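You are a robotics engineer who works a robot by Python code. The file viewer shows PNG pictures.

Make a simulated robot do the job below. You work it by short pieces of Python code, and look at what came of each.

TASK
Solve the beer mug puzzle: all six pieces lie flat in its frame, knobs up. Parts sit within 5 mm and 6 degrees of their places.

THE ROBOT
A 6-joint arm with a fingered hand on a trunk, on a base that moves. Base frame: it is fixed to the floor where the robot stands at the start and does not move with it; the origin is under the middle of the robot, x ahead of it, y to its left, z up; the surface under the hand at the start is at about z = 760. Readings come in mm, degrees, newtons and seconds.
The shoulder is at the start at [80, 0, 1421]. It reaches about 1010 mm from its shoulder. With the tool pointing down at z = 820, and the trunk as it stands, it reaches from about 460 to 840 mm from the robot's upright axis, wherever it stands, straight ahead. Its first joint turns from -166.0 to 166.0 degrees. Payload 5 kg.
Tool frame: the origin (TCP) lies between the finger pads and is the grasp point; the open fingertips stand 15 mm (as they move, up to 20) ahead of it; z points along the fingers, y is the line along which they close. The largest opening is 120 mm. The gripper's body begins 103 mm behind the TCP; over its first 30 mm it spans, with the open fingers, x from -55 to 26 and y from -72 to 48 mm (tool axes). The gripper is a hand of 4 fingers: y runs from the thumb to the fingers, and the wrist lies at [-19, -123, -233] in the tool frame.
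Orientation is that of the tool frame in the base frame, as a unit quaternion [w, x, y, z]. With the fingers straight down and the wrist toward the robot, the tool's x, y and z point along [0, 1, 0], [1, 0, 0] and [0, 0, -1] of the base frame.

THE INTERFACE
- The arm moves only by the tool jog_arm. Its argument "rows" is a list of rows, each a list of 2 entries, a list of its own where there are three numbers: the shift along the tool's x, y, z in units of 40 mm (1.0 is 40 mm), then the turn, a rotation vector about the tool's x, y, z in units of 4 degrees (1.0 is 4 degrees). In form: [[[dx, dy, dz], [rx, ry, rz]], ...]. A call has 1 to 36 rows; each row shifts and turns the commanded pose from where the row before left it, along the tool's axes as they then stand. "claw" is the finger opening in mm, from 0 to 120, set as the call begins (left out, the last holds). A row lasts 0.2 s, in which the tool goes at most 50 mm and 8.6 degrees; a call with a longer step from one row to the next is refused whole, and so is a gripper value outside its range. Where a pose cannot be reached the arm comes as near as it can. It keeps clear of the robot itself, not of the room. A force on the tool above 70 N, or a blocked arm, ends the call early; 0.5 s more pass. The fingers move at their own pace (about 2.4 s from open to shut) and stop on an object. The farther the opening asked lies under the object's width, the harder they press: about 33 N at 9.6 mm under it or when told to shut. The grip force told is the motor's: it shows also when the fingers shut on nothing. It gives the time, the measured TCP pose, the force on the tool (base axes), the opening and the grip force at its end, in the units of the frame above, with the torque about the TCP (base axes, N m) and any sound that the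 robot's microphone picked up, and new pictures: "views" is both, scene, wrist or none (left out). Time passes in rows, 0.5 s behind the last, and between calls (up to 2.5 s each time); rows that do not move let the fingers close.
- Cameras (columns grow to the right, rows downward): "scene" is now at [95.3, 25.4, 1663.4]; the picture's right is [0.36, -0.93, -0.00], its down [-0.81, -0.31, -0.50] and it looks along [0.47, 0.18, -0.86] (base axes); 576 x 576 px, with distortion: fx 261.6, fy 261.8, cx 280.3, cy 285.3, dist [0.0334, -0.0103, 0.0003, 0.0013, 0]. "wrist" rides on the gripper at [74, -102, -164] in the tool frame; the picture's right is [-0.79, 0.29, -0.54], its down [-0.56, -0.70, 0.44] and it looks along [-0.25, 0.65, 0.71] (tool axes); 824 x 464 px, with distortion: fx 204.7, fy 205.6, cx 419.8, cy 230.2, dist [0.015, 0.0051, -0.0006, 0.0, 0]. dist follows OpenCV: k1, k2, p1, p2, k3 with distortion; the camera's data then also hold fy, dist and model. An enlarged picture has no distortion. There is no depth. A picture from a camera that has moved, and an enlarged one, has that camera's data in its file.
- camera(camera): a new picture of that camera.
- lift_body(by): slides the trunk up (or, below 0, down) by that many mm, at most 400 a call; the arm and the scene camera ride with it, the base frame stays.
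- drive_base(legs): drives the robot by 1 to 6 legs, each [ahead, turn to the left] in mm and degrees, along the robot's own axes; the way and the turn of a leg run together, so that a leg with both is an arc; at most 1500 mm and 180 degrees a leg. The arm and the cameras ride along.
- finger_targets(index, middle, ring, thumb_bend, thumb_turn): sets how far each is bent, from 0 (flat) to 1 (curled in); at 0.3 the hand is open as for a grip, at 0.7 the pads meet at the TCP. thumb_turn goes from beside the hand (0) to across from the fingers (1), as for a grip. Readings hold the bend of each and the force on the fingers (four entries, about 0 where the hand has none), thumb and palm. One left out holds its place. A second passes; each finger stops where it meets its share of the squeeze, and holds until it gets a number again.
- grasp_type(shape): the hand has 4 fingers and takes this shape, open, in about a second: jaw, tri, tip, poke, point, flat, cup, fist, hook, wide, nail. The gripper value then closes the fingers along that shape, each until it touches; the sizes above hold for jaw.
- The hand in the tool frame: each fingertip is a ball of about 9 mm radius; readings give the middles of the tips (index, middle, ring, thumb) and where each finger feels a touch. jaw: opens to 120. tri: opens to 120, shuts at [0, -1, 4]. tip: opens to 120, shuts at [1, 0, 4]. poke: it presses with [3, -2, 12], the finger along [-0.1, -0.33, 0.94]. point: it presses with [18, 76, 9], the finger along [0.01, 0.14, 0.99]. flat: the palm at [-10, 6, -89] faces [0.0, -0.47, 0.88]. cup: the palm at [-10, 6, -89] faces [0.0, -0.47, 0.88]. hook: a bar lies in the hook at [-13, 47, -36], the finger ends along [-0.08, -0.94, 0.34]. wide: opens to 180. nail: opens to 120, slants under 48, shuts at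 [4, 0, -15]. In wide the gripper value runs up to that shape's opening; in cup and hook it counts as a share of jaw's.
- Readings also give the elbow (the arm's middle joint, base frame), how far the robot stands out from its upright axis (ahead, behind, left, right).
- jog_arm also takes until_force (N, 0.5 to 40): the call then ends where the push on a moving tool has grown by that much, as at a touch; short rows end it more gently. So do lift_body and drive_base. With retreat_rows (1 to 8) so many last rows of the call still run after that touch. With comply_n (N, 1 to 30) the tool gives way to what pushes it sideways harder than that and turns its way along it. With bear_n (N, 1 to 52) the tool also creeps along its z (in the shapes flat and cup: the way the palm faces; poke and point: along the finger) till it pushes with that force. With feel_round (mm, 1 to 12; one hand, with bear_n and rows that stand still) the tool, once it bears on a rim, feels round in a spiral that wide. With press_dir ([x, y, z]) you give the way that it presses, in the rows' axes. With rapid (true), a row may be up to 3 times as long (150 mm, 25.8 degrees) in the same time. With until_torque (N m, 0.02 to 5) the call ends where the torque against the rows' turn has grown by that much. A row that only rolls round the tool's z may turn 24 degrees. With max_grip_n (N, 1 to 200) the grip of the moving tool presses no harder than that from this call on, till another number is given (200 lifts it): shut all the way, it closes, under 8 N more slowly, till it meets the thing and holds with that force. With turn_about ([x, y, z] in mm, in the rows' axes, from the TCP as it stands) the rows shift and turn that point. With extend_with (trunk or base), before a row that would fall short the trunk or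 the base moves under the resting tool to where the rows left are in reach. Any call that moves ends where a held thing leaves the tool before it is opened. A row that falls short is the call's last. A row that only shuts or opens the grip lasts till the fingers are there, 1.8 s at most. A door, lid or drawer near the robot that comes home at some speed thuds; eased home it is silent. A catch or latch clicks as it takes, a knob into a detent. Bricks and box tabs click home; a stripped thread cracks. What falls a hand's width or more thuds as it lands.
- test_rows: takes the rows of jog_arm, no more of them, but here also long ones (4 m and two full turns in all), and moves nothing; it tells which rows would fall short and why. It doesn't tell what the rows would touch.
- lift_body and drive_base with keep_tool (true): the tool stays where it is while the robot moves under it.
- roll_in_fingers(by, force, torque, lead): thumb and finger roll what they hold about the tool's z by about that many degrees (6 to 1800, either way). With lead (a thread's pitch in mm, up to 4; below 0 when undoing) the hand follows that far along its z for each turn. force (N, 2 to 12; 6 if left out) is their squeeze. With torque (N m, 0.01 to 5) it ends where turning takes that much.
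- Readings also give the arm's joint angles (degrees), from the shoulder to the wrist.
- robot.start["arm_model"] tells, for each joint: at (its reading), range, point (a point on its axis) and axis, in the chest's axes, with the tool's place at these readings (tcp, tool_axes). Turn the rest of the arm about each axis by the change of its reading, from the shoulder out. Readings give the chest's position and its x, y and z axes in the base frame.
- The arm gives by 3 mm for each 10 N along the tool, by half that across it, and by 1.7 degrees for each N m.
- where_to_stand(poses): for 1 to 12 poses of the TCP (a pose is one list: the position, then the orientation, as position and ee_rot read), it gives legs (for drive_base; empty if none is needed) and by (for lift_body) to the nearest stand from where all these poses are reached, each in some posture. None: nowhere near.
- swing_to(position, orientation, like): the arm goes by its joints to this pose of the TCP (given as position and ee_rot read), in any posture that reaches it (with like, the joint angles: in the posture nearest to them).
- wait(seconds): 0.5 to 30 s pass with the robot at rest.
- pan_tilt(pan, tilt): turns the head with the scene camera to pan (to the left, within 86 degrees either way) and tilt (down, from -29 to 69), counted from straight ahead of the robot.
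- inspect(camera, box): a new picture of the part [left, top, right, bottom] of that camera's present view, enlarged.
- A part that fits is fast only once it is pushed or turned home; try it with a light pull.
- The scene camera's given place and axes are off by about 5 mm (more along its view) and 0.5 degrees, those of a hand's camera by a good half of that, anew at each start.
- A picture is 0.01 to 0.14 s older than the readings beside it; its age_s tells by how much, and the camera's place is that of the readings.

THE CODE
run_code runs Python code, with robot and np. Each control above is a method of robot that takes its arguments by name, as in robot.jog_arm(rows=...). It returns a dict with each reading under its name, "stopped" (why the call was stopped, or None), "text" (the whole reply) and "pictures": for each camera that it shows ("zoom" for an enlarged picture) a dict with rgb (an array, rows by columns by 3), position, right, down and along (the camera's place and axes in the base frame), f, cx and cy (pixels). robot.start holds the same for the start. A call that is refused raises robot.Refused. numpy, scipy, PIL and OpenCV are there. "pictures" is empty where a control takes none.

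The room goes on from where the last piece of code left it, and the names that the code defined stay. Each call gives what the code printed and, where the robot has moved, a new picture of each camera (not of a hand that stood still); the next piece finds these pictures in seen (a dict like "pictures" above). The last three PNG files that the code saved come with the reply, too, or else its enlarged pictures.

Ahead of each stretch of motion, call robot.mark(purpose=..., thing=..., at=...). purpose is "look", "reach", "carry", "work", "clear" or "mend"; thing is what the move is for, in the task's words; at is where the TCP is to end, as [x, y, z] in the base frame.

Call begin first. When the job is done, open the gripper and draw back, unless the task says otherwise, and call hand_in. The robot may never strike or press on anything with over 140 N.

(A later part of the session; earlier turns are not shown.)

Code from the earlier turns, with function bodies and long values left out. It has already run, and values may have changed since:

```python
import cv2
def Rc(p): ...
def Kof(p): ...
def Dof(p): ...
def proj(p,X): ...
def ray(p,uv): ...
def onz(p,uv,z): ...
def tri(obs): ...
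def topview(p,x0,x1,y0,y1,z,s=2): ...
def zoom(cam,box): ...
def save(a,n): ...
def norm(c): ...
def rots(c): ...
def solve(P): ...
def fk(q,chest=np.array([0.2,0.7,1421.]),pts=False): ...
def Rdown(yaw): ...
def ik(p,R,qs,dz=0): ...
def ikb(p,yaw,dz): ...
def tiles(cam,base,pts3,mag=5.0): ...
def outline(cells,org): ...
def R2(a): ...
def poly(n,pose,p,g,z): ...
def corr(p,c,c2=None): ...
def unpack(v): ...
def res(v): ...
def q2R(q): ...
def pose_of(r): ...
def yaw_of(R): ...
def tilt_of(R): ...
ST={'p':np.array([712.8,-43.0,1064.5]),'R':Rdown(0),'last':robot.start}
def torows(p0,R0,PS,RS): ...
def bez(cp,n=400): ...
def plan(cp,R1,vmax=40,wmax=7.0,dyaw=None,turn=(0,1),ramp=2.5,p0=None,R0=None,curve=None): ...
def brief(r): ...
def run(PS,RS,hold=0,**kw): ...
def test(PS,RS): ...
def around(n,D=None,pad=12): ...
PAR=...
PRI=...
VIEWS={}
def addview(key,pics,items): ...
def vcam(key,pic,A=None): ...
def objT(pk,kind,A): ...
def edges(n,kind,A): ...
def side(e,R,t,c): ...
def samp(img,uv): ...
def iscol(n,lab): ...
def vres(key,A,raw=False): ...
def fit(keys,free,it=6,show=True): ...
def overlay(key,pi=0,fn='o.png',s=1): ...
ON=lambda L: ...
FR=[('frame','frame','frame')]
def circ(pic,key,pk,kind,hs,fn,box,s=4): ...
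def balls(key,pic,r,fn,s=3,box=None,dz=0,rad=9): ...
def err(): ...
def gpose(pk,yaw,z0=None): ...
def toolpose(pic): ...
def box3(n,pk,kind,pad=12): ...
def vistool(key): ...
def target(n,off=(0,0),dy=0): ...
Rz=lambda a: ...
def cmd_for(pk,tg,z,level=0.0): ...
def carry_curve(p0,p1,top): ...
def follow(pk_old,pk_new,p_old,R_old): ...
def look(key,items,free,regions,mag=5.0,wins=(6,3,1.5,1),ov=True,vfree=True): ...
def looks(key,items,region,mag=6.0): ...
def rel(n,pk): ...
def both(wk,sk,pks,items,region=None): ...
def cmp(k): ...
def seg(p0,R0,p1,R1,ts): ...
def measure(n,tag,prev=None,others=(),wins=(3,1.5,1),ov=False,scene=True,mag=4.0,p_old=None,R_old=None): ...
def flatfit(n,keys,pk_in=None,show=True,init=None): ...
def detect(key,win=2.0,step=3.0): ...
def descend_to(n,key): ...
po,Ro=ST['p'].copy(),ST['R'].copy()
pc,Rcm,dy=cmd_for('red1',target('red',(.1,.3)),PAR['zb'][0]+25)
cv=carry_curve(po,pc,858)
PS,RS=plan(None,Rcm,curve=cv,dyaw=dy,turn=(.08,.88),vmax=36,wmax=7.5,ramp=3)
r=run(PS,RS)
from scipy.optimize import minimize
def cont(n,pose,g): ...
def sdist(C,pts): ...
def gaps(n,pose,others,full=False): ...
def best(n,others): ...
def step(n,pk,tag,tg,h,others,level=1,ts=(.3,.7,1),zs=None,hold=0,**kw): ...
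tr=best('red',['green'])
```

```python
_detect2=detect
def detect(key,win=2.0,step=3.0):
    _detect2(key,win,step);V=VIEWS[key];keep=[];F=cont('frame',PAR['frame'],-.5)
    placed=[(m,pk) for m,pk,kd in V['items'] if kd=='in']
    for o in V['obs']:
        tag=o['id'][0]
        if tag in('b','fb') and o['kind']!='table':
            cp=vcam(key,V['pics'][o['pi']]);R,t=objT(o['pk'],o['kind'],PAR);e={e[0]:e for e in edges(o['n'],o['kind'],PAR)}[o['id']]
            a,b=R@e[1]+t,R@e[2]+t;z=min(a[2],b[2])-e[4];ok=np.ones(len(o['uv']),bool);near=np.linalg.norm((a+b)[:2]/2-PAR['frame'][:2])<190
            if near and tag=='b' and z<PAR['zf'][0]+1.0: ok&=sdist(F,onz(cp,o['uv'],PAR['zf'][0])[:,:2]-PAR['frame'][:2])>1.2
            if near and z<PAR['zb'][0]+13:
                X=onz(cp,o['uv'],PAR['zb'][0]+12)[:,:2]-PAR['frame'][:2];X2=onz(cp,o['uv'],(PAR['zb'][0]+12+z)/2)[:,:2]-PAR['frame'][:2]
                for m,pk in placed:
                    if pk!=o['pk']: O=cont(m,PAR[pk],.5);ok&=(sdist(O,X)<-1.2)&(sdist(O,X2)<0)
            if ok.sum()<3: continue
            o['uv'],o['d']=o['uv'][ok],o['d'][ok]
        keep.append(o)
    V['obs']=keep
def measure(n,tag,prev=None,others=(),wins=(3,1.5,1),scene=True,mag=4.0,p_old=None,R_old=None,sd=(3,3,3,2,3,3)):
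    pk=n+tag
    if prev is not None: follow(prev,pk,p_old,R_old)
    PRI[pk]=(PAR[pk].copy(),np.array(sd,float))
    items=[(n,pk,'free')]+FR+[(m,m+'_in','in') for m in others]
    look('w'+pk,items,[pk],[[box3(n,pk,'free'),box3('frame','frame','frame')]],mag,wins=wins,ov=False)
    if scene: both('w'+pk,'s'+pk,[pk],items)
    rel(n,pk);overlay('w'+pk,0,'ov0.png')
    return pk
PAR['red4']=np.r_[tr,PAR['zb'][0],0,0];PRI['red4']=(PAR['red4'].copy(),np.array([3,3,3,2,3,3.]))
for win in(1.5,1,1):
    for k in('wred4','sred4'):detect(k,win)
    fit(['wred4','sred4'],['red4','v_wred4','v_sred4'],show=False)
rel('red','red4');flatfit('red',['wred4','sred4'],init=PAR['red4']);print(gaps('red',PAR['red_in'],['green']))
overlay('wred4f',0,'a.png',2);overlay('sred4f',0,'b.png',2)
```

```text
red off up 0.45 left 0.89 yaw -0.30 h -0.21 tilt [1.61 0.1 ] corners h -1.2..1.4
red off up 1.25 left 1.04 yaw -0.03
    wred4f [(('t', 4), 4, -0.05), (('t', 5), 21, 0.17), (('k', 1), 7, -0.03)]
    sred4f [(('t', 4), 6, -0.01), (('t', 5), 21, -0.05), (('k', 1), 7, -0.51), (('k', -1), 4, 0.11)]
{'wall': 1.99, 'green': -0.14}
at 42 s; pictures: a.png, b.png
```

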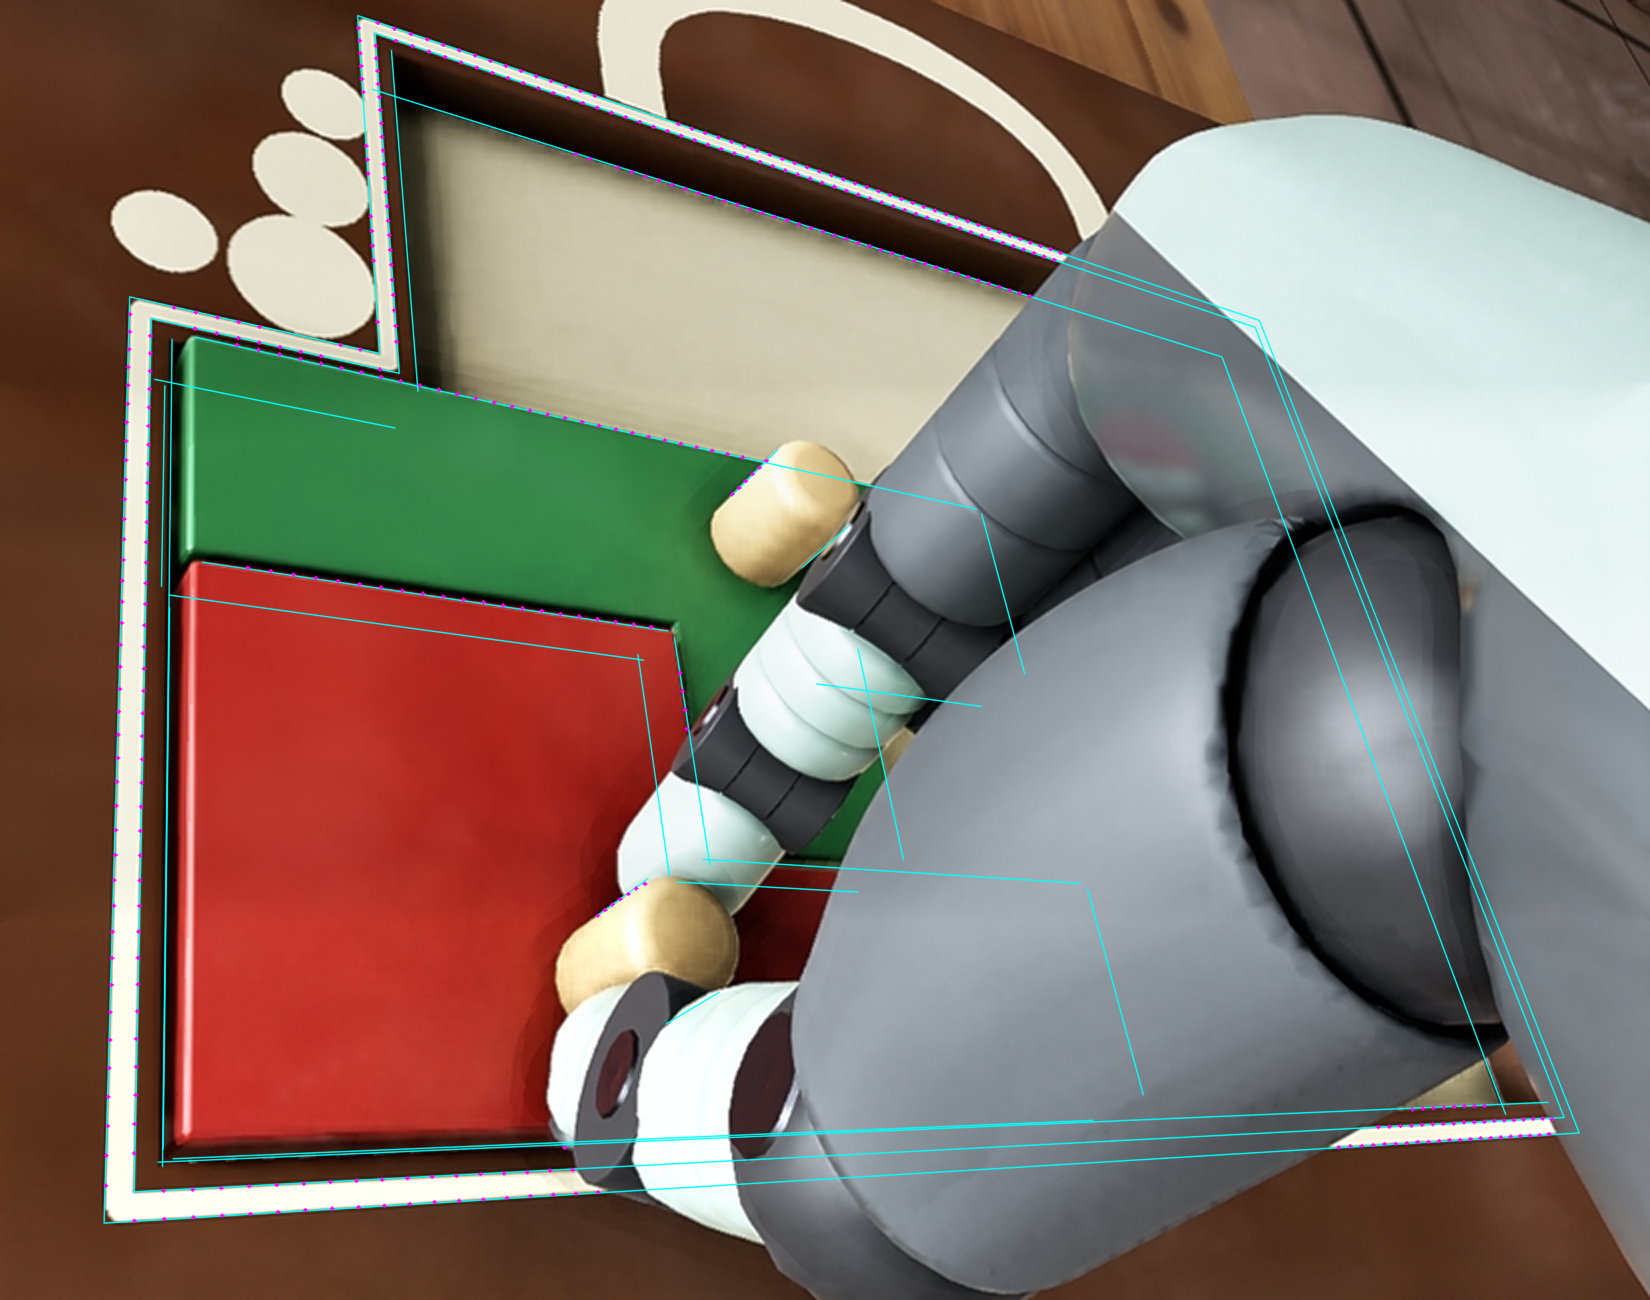

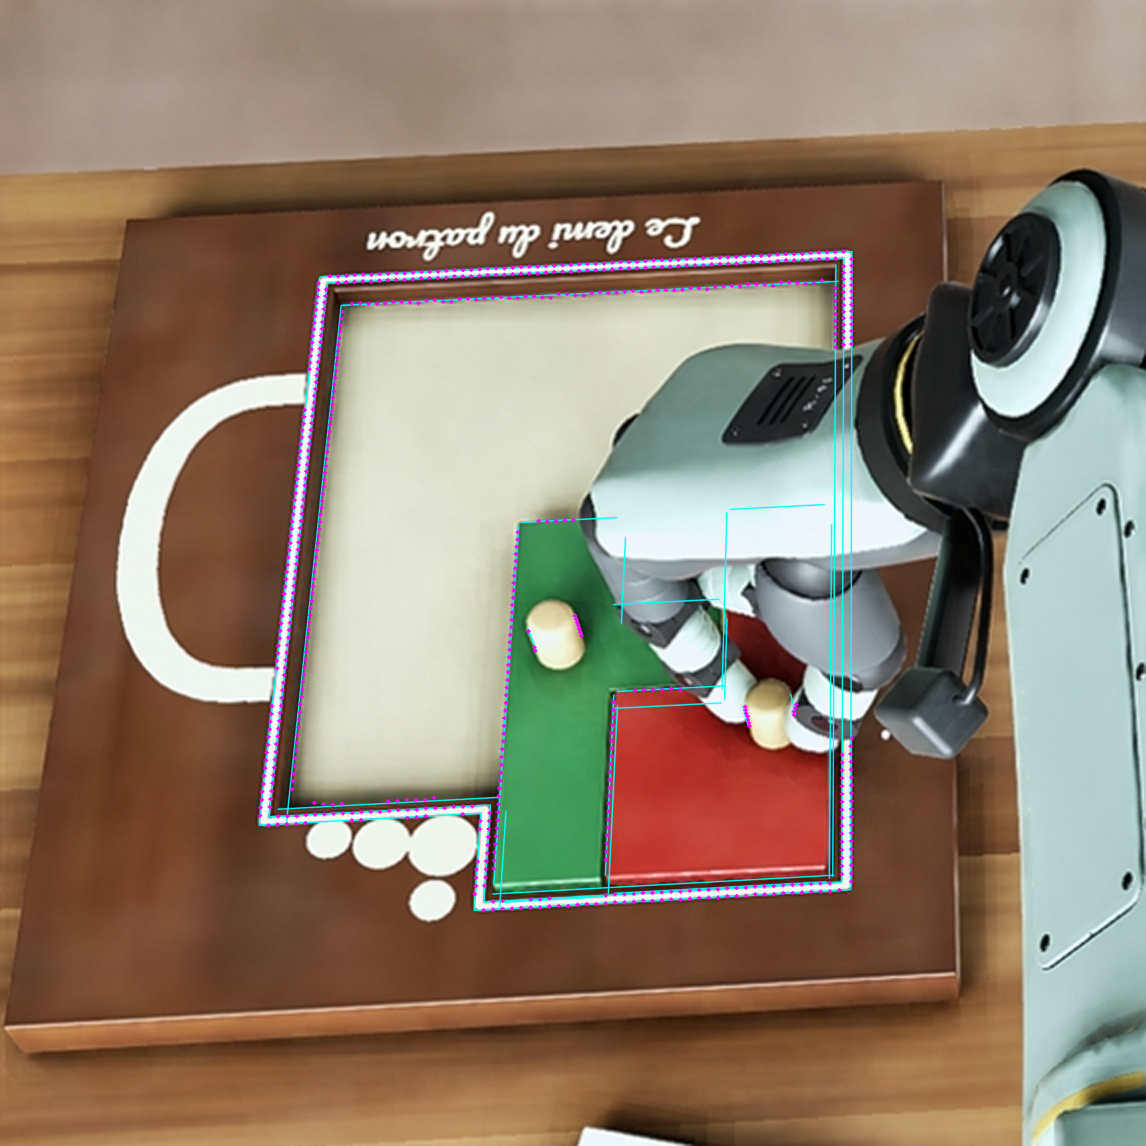

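```python
po,Ro=ST['p'].copy(),ST['R'].copy()
d=np.r_[R2(PAR['frame'][2])@[-1.3,-1.6],-1.0]
A,B=seg(po,Ro,po+d,Ro,[.5,1,1]);A[0][2]=po[2];A[1][2]=po[2]-.4
r=run(A,B,max_grip_n=3);print(r.get('touch'))
measure('red','5','red4',others=['green'],wins=(2,1.2,1),p_old=po,R_old=Ro,sd=(1,1,1,.7,.7,.7));flatfit('red',['wred5','sred5'],init=PAR['red5']);print(gaps('red',PAR['red_in'],['green']))
```

```text
stop None t 43.0 p [538.5 361.5 801.2] yaw 85.85 tilt [1.78 1.77] | cmd [537.5  363.24 800.47] 85.72
  F [0.0, 2.1, 0.2] T [-0.02, 0.01, -0.01] gap 10.2 grip 3.2 ff [4.8, 0.0, 0.0, 0.0, 3.1, 0.0]
  tips [[2.3, 13.2, 4.5], [-11.7, -4.2, -66.4], [-31.9, -6.4, -75.0], [0.5, -16.9, 3.0]] q [-25.8, 22.0, 0.0, 69.6, 35.2, -74.6, -63.8] chest [0.0, 1.0, 1421.0] base [1.7, -0.3, -0.2]
[[2.0, 6.3, 5.0], None, None, [-0.3, -9.6, 4.9]]
red5 [536.8  359.72 114.63 767.63   1.47  -0.12] +- [0.59 0.85 1.   0.7  0.67 0.64]
v_wred5 [-0.42  2.11 -0.76  0.1   0.07  0.08] +- [0.4  0.58 0.31 0.12 0.1  0.1 ]
wred5 373 mad 0.05
tool seen [539.71 361.57 795.93] 85.88 [1.83 1.91] seen-cmd [ 2.21 -1.67 -4.54]
red5 [536.91 359.93 114.63 767.63   1.44  -0.08] +- [0.42 0.48 1.   0.7  0.66 0.63]
v_sred5 [ 0.79 -0.53 -0.17 -0.01 -0.03 -0.  ] +- [1.1  1.06 0.8  0.05 0.06 0.05]
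v_wred5 [-0.39  2.08 -0.77  0.1   0.07  0.08] +- [0.37 0.57 0.3  0.11 0.09 0.1 ]
sred5 636 mad 0.09
wred5 381 mad 0.05
red off up -1.01 left -0.01 yaw -0.29 h -1.20 tilt [ 1.44 -0.08] corners h -2.2..0.3
red off up -0.73 left -0.17 yaw -0.45
    wred5f [(('t', 4), 4, -0.01), (('t', 5), 21, 0.02), (('k', 1), 7, 0.01)]
    sred5f [(('t', 4), 4, 1.3), (('t', 5), 21, -0.03), (('k', 1), 7, -0.03)]
{'wall': 0.13, 'green': 1.51}
at 43 s; pictures: scene, wrist, ov0.png
```

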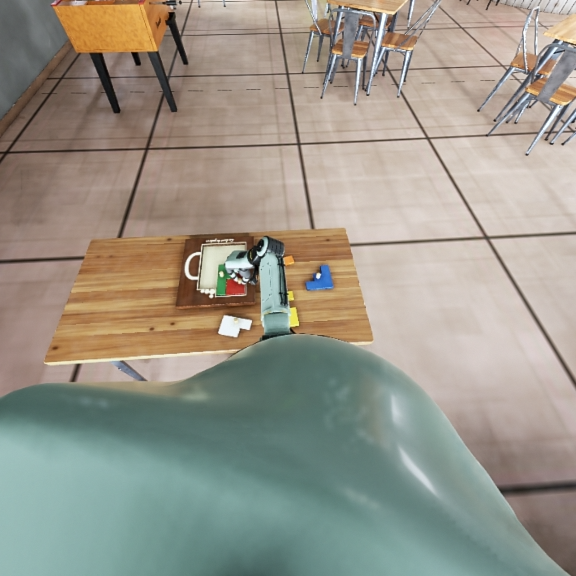

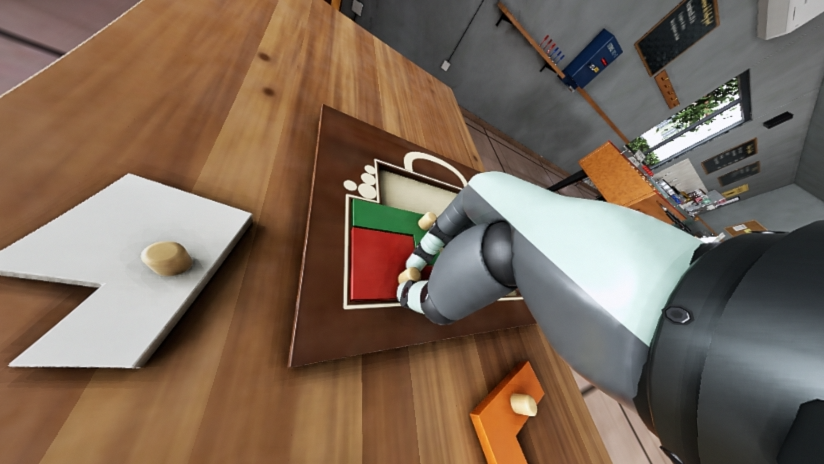

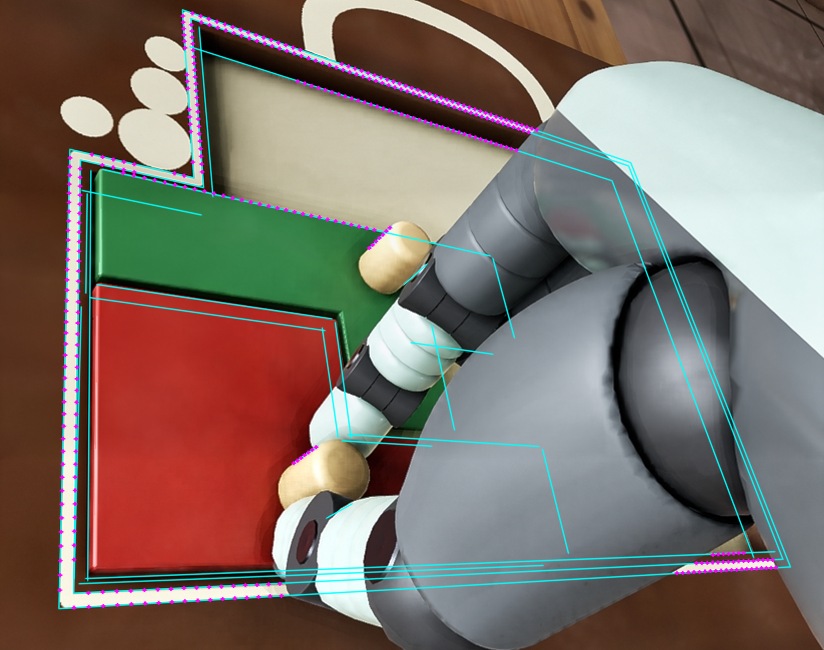

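```python
KT=np.array([1.0,-2.0,18.0])
def leave_and_go(n_prev,n,yaw,top=865,do=True):
    po=ST['p'].copy();R=Rdown(yaw)
    h=np.r_[PAR[n][:2],PAR['zt'][0]+12]-R@KT+np.array([-2.3,1.8,4.3])+[0,0,26]
    cv=bez([po,po+[0,0,50],[po[0],po[1],top],[h[0],h[1],top],[h[0],h[1],top-15],h])
    dy=yaw-yaw_of(ST['R'])
    PS,RS=plan(None,R,curve=cv,dyaw=dy,turn=(.1,.92),vmax=42,wmax=8.0,ramp=2.5)
    if not do: test(PS+[h-[0,0,26]],RS+[R]);print(np.array(PS)[:6]);return
    robot.mark(purpose='clear',thing=n_prev+' piece',at=list(map(float,po+[0,0,30])))
    run([],[],hold=1,claw=30)
    robot.mark(purpose='reach',thing=n+' piece',at=list(map(float,h-[0,0,26])))
    return run(PS,RS)
leave_and_go('red','white',-17,do=False)
```

```text
18 every row is in reach
fingertips at the last pose, as now bent (base frame): [[396.0, 299.0, 785.0], [376.0, 292.0, 856.0], [368.0, 271.0, 865.0], [367.0, 306.0, 787.0]]
[[537.44 363.21 808.71]
 [534.28 361.98 828.6 ]
 [523.97 357.96 841.94]
 [511.95 353.26 848.52]
 [500.6  348.83 852.13]
 [489.87 344.64 854.34]]
at 43 s; pictures: scene, wrist
```

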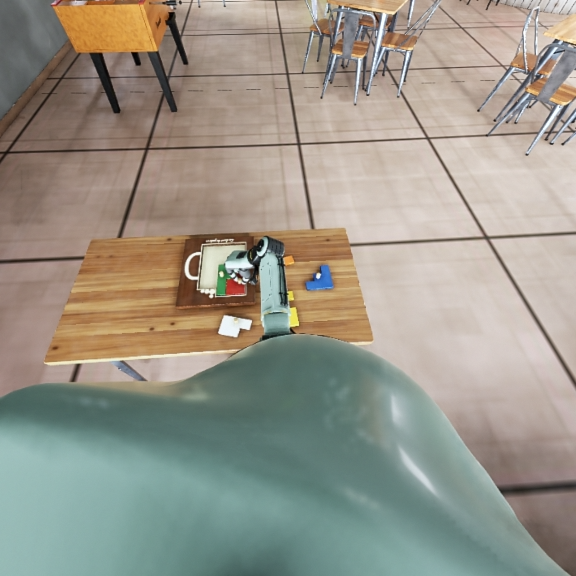

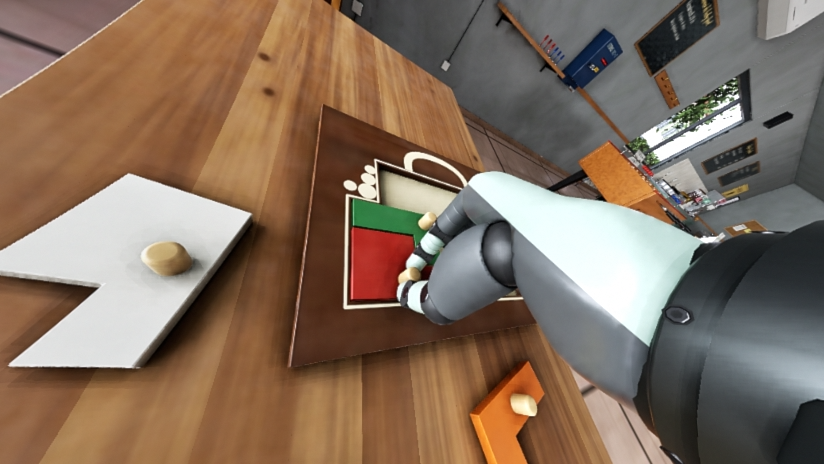

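```python
r=leave_and_go('red','white',-17)
look('ww1',ON(['white','yellow'])+FR+[('red','red_in','in'),('green','green_in','in')],[],[[box3('white','white','table'),box3('yellow','yellow','table')],[box3('frame','frame','frame')]],4.0,wins=(4,2,1))
looks('sw1',FR+[('red','red_in','in'),('green','green_in','in')],box3('frame','frame','frame',25));PAR['v_sw1']=PAR['v_s6'].copy()
for win in(1.5,1):
    detect('sw1',win);detect('ww1',win);fit(['sw1','ww1'],['red_in','green_in','v_sw1','v_ww1'],show=win==1)
rel('red','red_in');rel('green','green_in')
a,b=vistool('ww1');print('knob in tool',b.T@(np.r_[PAR['white'][:2],PAR['zt'][0]+12]-a))
overlay('sw1',0,'a.png',2)
```

```text
stop None t 44.7 p [538.5 361.  800.9] yaw 85.84 tilt [1.79 1.88] | cmd [537.5  363.24 800.47] 85.72
  F [-0.6, -0.6, -0.6] T [0.03, -0.01, 0.0] gap 30.4 grip 0.0 ff [0.0, 0.0, 0.1, 0.1, 0.1, 0.1]
  tips [[1.4, 25.1, 5.6], [-11.3, -4.2, -59.2], [-32.4, -8.0, -66.1], [0.5, -25.3, 4.0]] q [-25.8, 22.0, 0.0, 69.6, 35.2, -74.6, -63.8] chest [0.2, 0.8, 1421.0] base [1.7, -0.3, -0.2]
stop None t 48.6 p [383.8 301.  816.9] yaw -17.25 tilt [ 0.23 -0.12] | cmd [382.94 302.89 817.23] -17.00
  F [0.2, -0.1, 0.1] T [-0.01, 0.05, 0.02] gap 30.7 grip 0.0 ff [0.0, 0.1, 0.1, 0.0, 0.0, 0.0]
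  tips [[1.0, 23.7, 5.3], [-11.4, -4.0, -55.7], [-32.4, -8.0, -66.1], [0.5, -25.3, 4.0]] q [-60.5, -1.9, 0.0, 104.6, -36.0, -92.7, 72.6] chest [0.1, 0.9, 1421.0] base [1.7, -0.3, -0.2]
v_ww1 [ 0.55 -0.01 -1.08  0.05  0.02 -0.03] +- [0.17 0.11 0.15 0.03 0.04 0.02]
ww1 923 mad 0.08
tool seen [385.47 299.8  812.99] -17.03 [ 0.28 -0.02] seen-cmd [ 2.54 -3.09 -4.25]
red_in [537.45 359.63 114.61] +- [0.13 0.08 0.15]
green_in [539.96 441.67 -65.18] +- [0.11 0.07 0.09]
v_sw1 [ 0.83 -0.44  0.1   0.   -0.03 -0.04] +- [1.07 1.03 0.78 0.05 0.06 0.05]
v_ww1 [ 0.28 -0.07 -1.28  0.04  0.08 -0.05] +- [0.19 0.12 0.15 0.03 0.04 0.02]
sw1 831 mad 0.12
ww1 924 mad 0.07
red off up -0.65 left -0.51 yaw -0.31
green off up 0.21 left 0.82 yaw -0.10
knob in tool [ 1.89 -2.45 44.21]
at 49 s; pictures: scene, wrist, ov0.png, ov1.png, a.png
```

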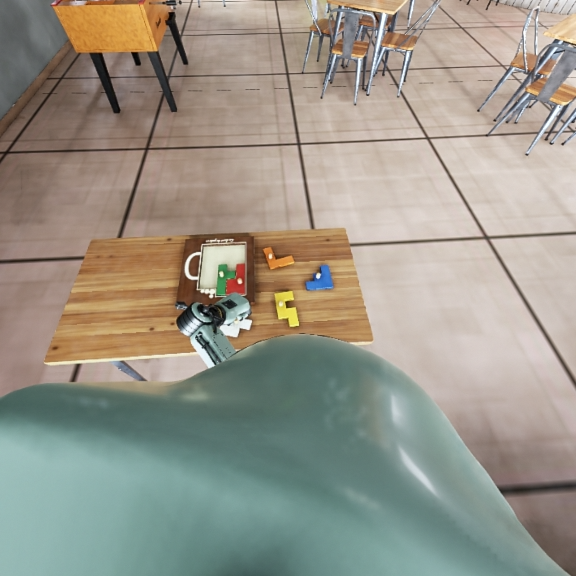

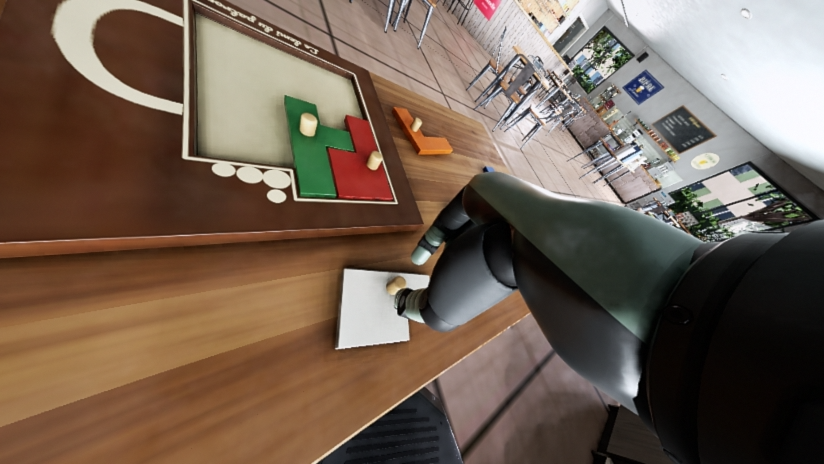

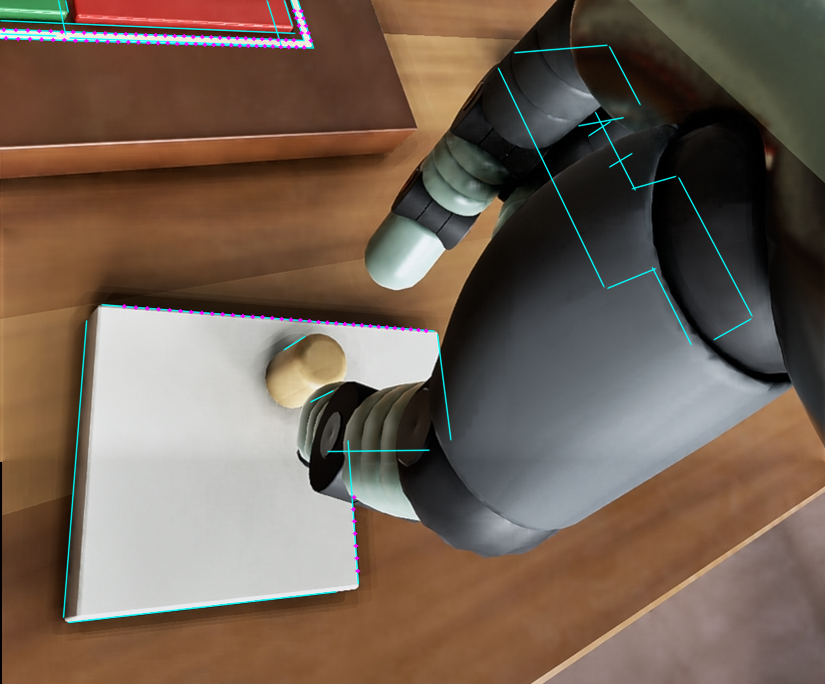

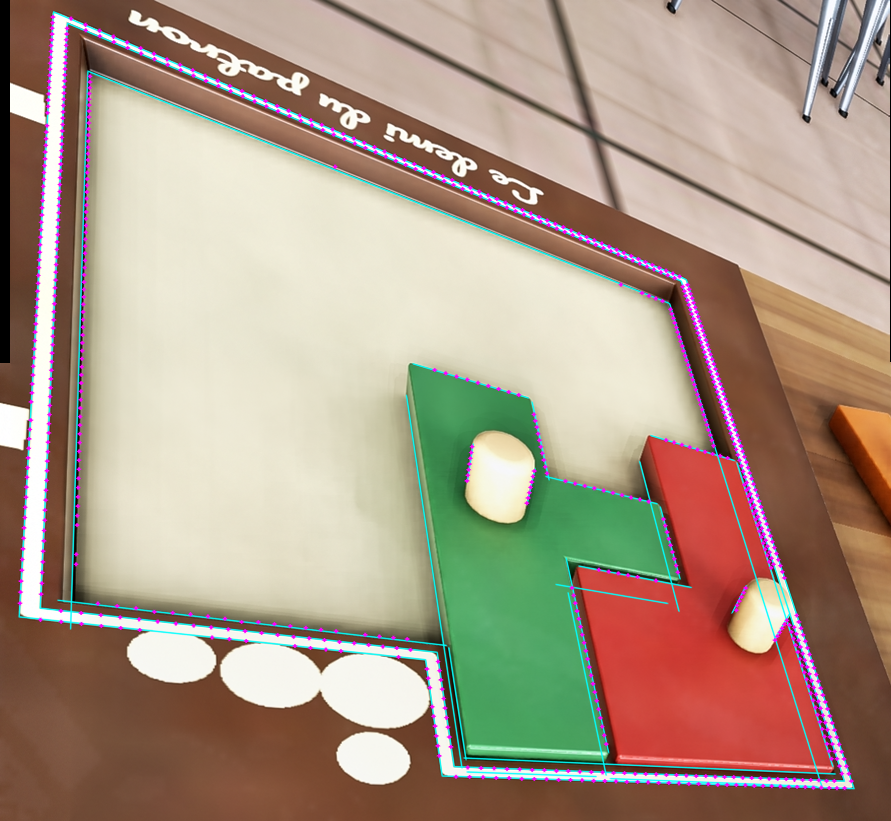

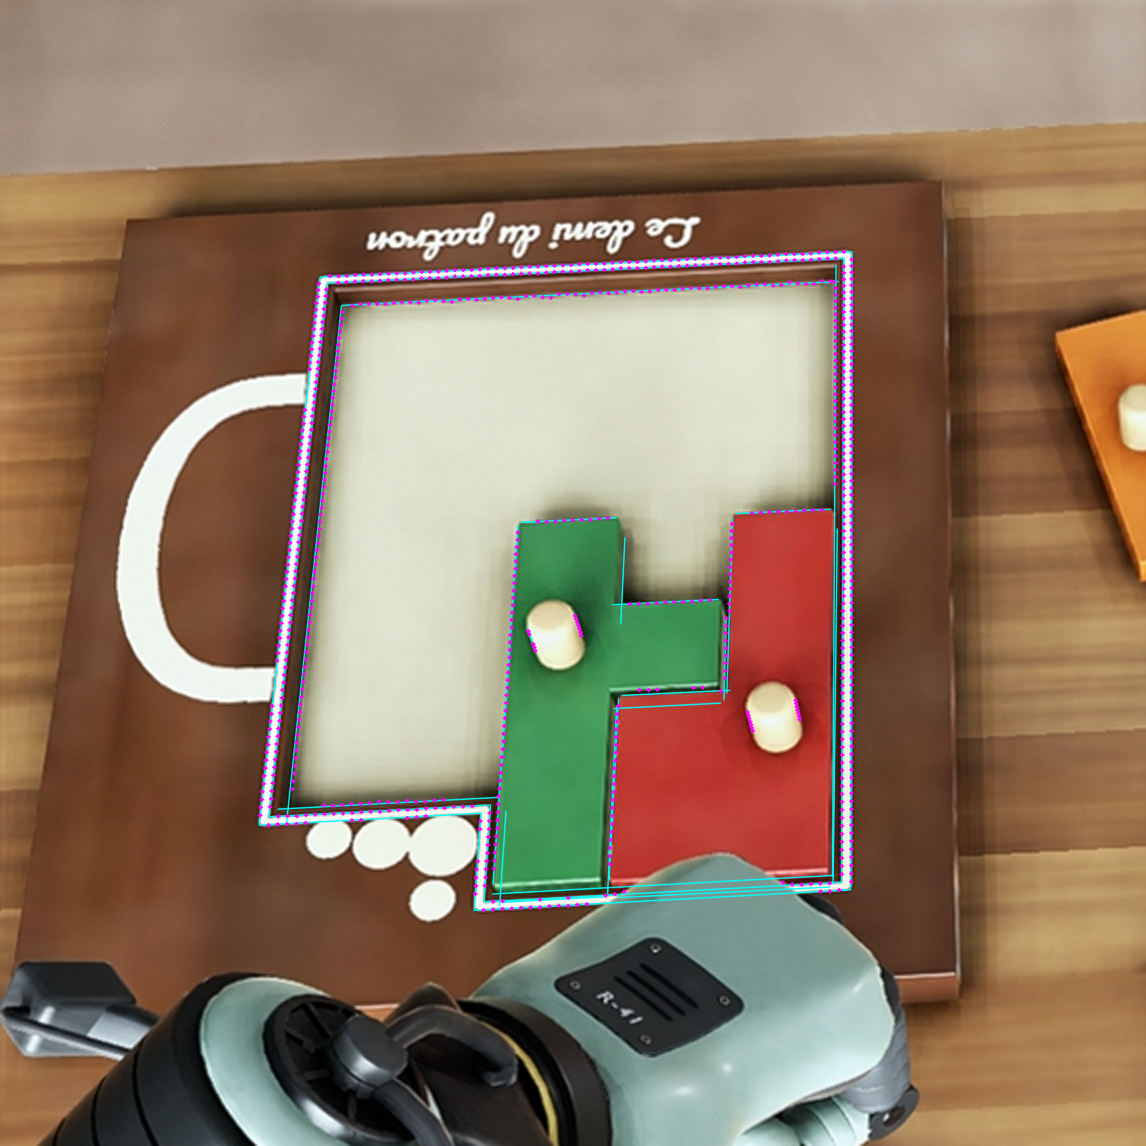

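```python
_iscol=iscol
def iscol(n,lab):
    if n=='white':
        L,a,b=lab[...,0],lab[...,1],lab[...,2];return (np.hypot(a,b)<13)&(L>22)
    return _iscol(n,lab)
def grasp(n,key,static):
    r=descend_to(n,key)
    r=run([],[],hold=1,claw=0,max_grip_n=12);print(r.get('touch'))
    PAR[n+'_t']=PAR[n].copy();PRI[n+'_t']=(PAR[n].copy(),np.array([3,3,3.]))
    look('w'+n+'g',[(n,n+'_t','table')]+static[0],[n+'_t'],[[box3(n,n,'table')],static[1]],4.0,wins=(3,2,1),ov=False)
    overlay('w'+n+'g',0,'a.png')
    a,b=vistool('w'+n+'g');print(PAR[n],'knob in tool',b.T@(np.r_[PAR[n+'_t'][:2],PAR['zt'][0]+12]-a))
    PAR[n+'1']=np.r_[PAR[n+'_t'],PAR['zt'][0],0,0]
grasp('white','ww1',(FR,[box3('frame','frame','frame')]))
```

```text
shift [ -0.16   1.09 -26.2 ]
stop None t 49.7 p [381.9 302.5 789.8] yaw -16.99 tilt [ 0.23 -0.12] | cmd [382.77 303.97 791.03] -17.00
  F [0.4, -1.0, -0.4] T [0.03, -0.02, -0.02] gap 30.7 grip 0.2 ff [0.0, 0.0, 0.0, 0.0, 0.1, 0.0]
  tips [[1.0, 23.7, 5.3], [-11.4, -4.0, -55.7], [-32.4, -8.0, -66.1], [0.5, -25.3, 4.0]] q [-60.6, -2.1, 0.0, 100.3, -35.9, -89.1, 75.3] chest [0.1, 0.8, 1421.0] base [1.7, -0.3, -0.2]
stop None t 51.0 p [381.9 302.5 789.8] yaw -16.99 tilt [ 0.23 -0.12] | cmd [382.77 303.97 791.03] -17.00
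  F [-0.8, 0.0, 0.2] T [-0.01, -0.01, 0.0] gap 13.5 grip 12.3 ff [8.7, 0.0, 0.0, 0.1, 8.6, 0.1]
  tips [[3.2, 12.6, 4.9], [-11.7, -3.6, -58.7], [-33.3, -7.3, -68.1], [-0.1, -15.7, 3.4]] q [-60.6, -2.1, 0.0, 100.3, -35.9, -89.1, 75.3] chest [0.2, 0.9, 1421.0] base [1.7, -0.3, -0.2]
[[2.2, 6.6, 5.3], None, None, [-0.2, -7.4, 3.0]]
white_t [384.16 302.39  13.35] +- [0.13 0.15 0.15]
v_wwhiteg [ 1.31  0.29 -1.7   0.06 -0.12  0.06] +- [0.2  0.1  0.17 0.03 0.04 0.03]
wwhiteg 678 mad 0.07
tool seen [384.82 300.59 786.24] -16.96 [0.28 0.06] seen-cmd [ 2.05 -3.38 -4.79]
[383.62 302.63  10.04] knob in tool [ 1.45 -1.12 17.32]
at 51 s; pictures: scene, wrist, a.png
```

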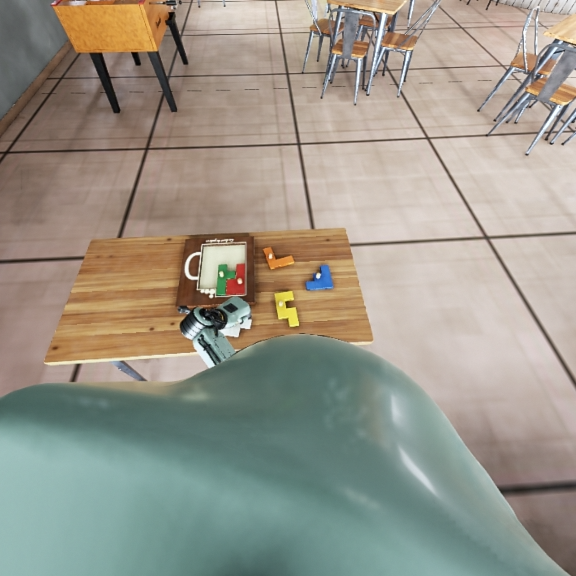

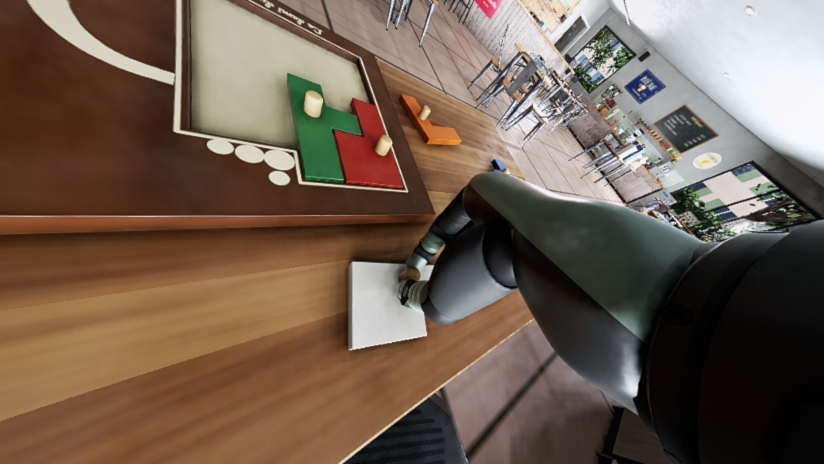

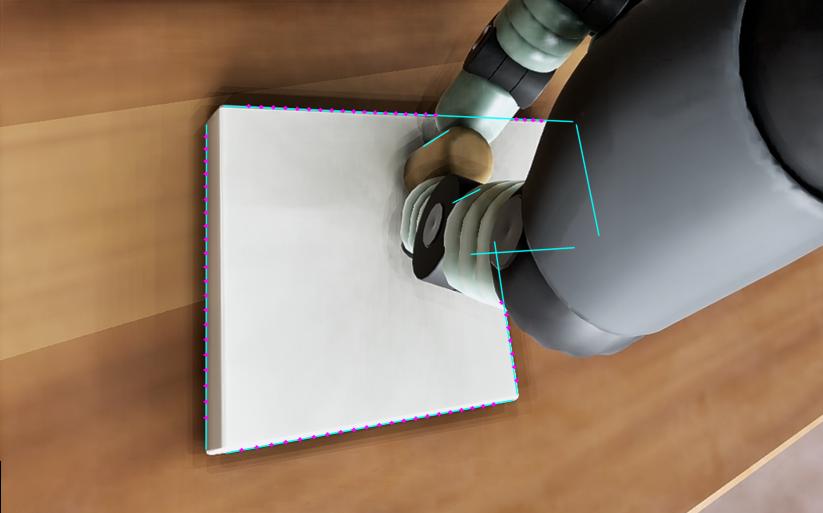

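```python
def carry(n,tg,h,others,top=860,rest=()):
    po,Ro=ST['p'].copy(),ST['R'].copy()
    pc,Rcm,dy=cmd_for(n+'1',tg,PAR['zb'][0]+h)
    if n=='orange' and dy<0: dy+=360
    PS,RS=plan(None,Rcm,curve=carry_curve(po,pc,top),dyaw=dy,turn=(.08,.86),vmax=36,wmax=7.5,ramp=3)
    R0,t0=objT(n+'1','free',PAR);worst=99
    kn=[(PAR[m+'_in'][:2],PAR['zb'][0]+32) for m in others]+[(PAR[m][:2],PAR['zt'][0]+32) for m in rest]
    for p,R in zip(PS,RS):
        Rd=R@Ro.T;t=p+Rd@(t0-po);M=Rd@R0;C=cont(n,[t[0],t[1],np.degrees(np.arctan2(M[1,0],M[0,0]))],.5)
        for xy,zt_ in kn: worst=min(worst,max(-sdist(C,[xy-PAR['frame'][:2]])[0]-8,t[2]-zt_))
    print('rows',len(PS),'turn %.1f'%dy,'least room to a knob %.1f'%worst)
    assert worst>7
    tr_=robot.test_rows(rows=torows(po,Ro,PS,RS));assert 'every row is in reach' in tr_['text'],tr_['text']
    robot.mark(purpose='carry',thing=n+' piece',at=[float(pc[0]),float(pc[1]),float(pc[2]-h)])
    r=run(PS,RS);print(r.get('touch'))
    measure(n,'2',n+'1',others=others,wins=(6,3,1.5,1),p_old=po,R_old=Ro,sd=(5,5,5,3,4,4))
    overlay('s'+n+'2',0,'b.png',2)
carry('white',target('white',(2,1.0)),24,['green','red'],rest=['yellow','orange','blue'])
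```

```text
rows 19 turn 101.6 least room to a knob 10.6
stop None t 55.3 p [510.1 504.2 826.2] yaw 84.61 tilt [0. 0.] | cmd [509.9  506.2  826.93] 84.58
  F [0.1, 0.1, -1.0] T [0.0, 0.03, -0.01] gap 13.0 grip 11.9 ff [10.2, 0.0, 0.0, 0.0, 10.3, 0.0]
  tips [[1.8, 12.3, 4.6], [-10.8, -3.4, -69.0], [-33.3, -6.0, -76.9], [-0.1, -15.7, 3.4]] q [-41.0, 30.2, 0.0, 61.3, 27.1, -65.6, -49.4] chest [0.3, 1.1, 1421.0] base [1.7, -0.3, -0.2]
[[1.8, 6.8, 4.9], None, None, [0.1, -8.6, 2.4]]
white2 [509.38 502.64 114.47 793.33   0.39  -0.77] +- [0.19 0.17 0.17 0.33 0.54 0.47]
v_wwhite2 [-0.18  0.75 -0.74 -0.06 -0.04 -0.01] +- [0.22 0.21 0.17 0.05 0.04 0.04]
wwhite2 477 mad 0.08
tool seen [510.91 503.74 821.73] 84.73 [-0.25  0.04] seen-cmd [ 1.02 -2.46 -5.19]
white2 [509.29 502.7  114.51 793.47   0.52  -0.69] +- [0.17 0.15 0.16 0.3  0.44 0.37]
v_swhite2 [ 0.03 -0.11  1.47  0.02 -0.01 -0.01] +- [1.24 1.17 0.75 0.06 0.07 0.05]
v_wwhite2 [-0.11  0.63 -0.73 -0.08 -0.06 -0.01] +- [0.21 0.21 0.17 0.05 0.04 0.04]
swhite2 342 mad 0.07
wwhite2 480 mad 0.08
white off up -1.89 left -2.90 yaw -0.42 h 24.64 tilt [ 0.52 -0.69] corners h 23.7..25.5
at 55 s; pictures: scene, wrist, ov0.png, b.png
```

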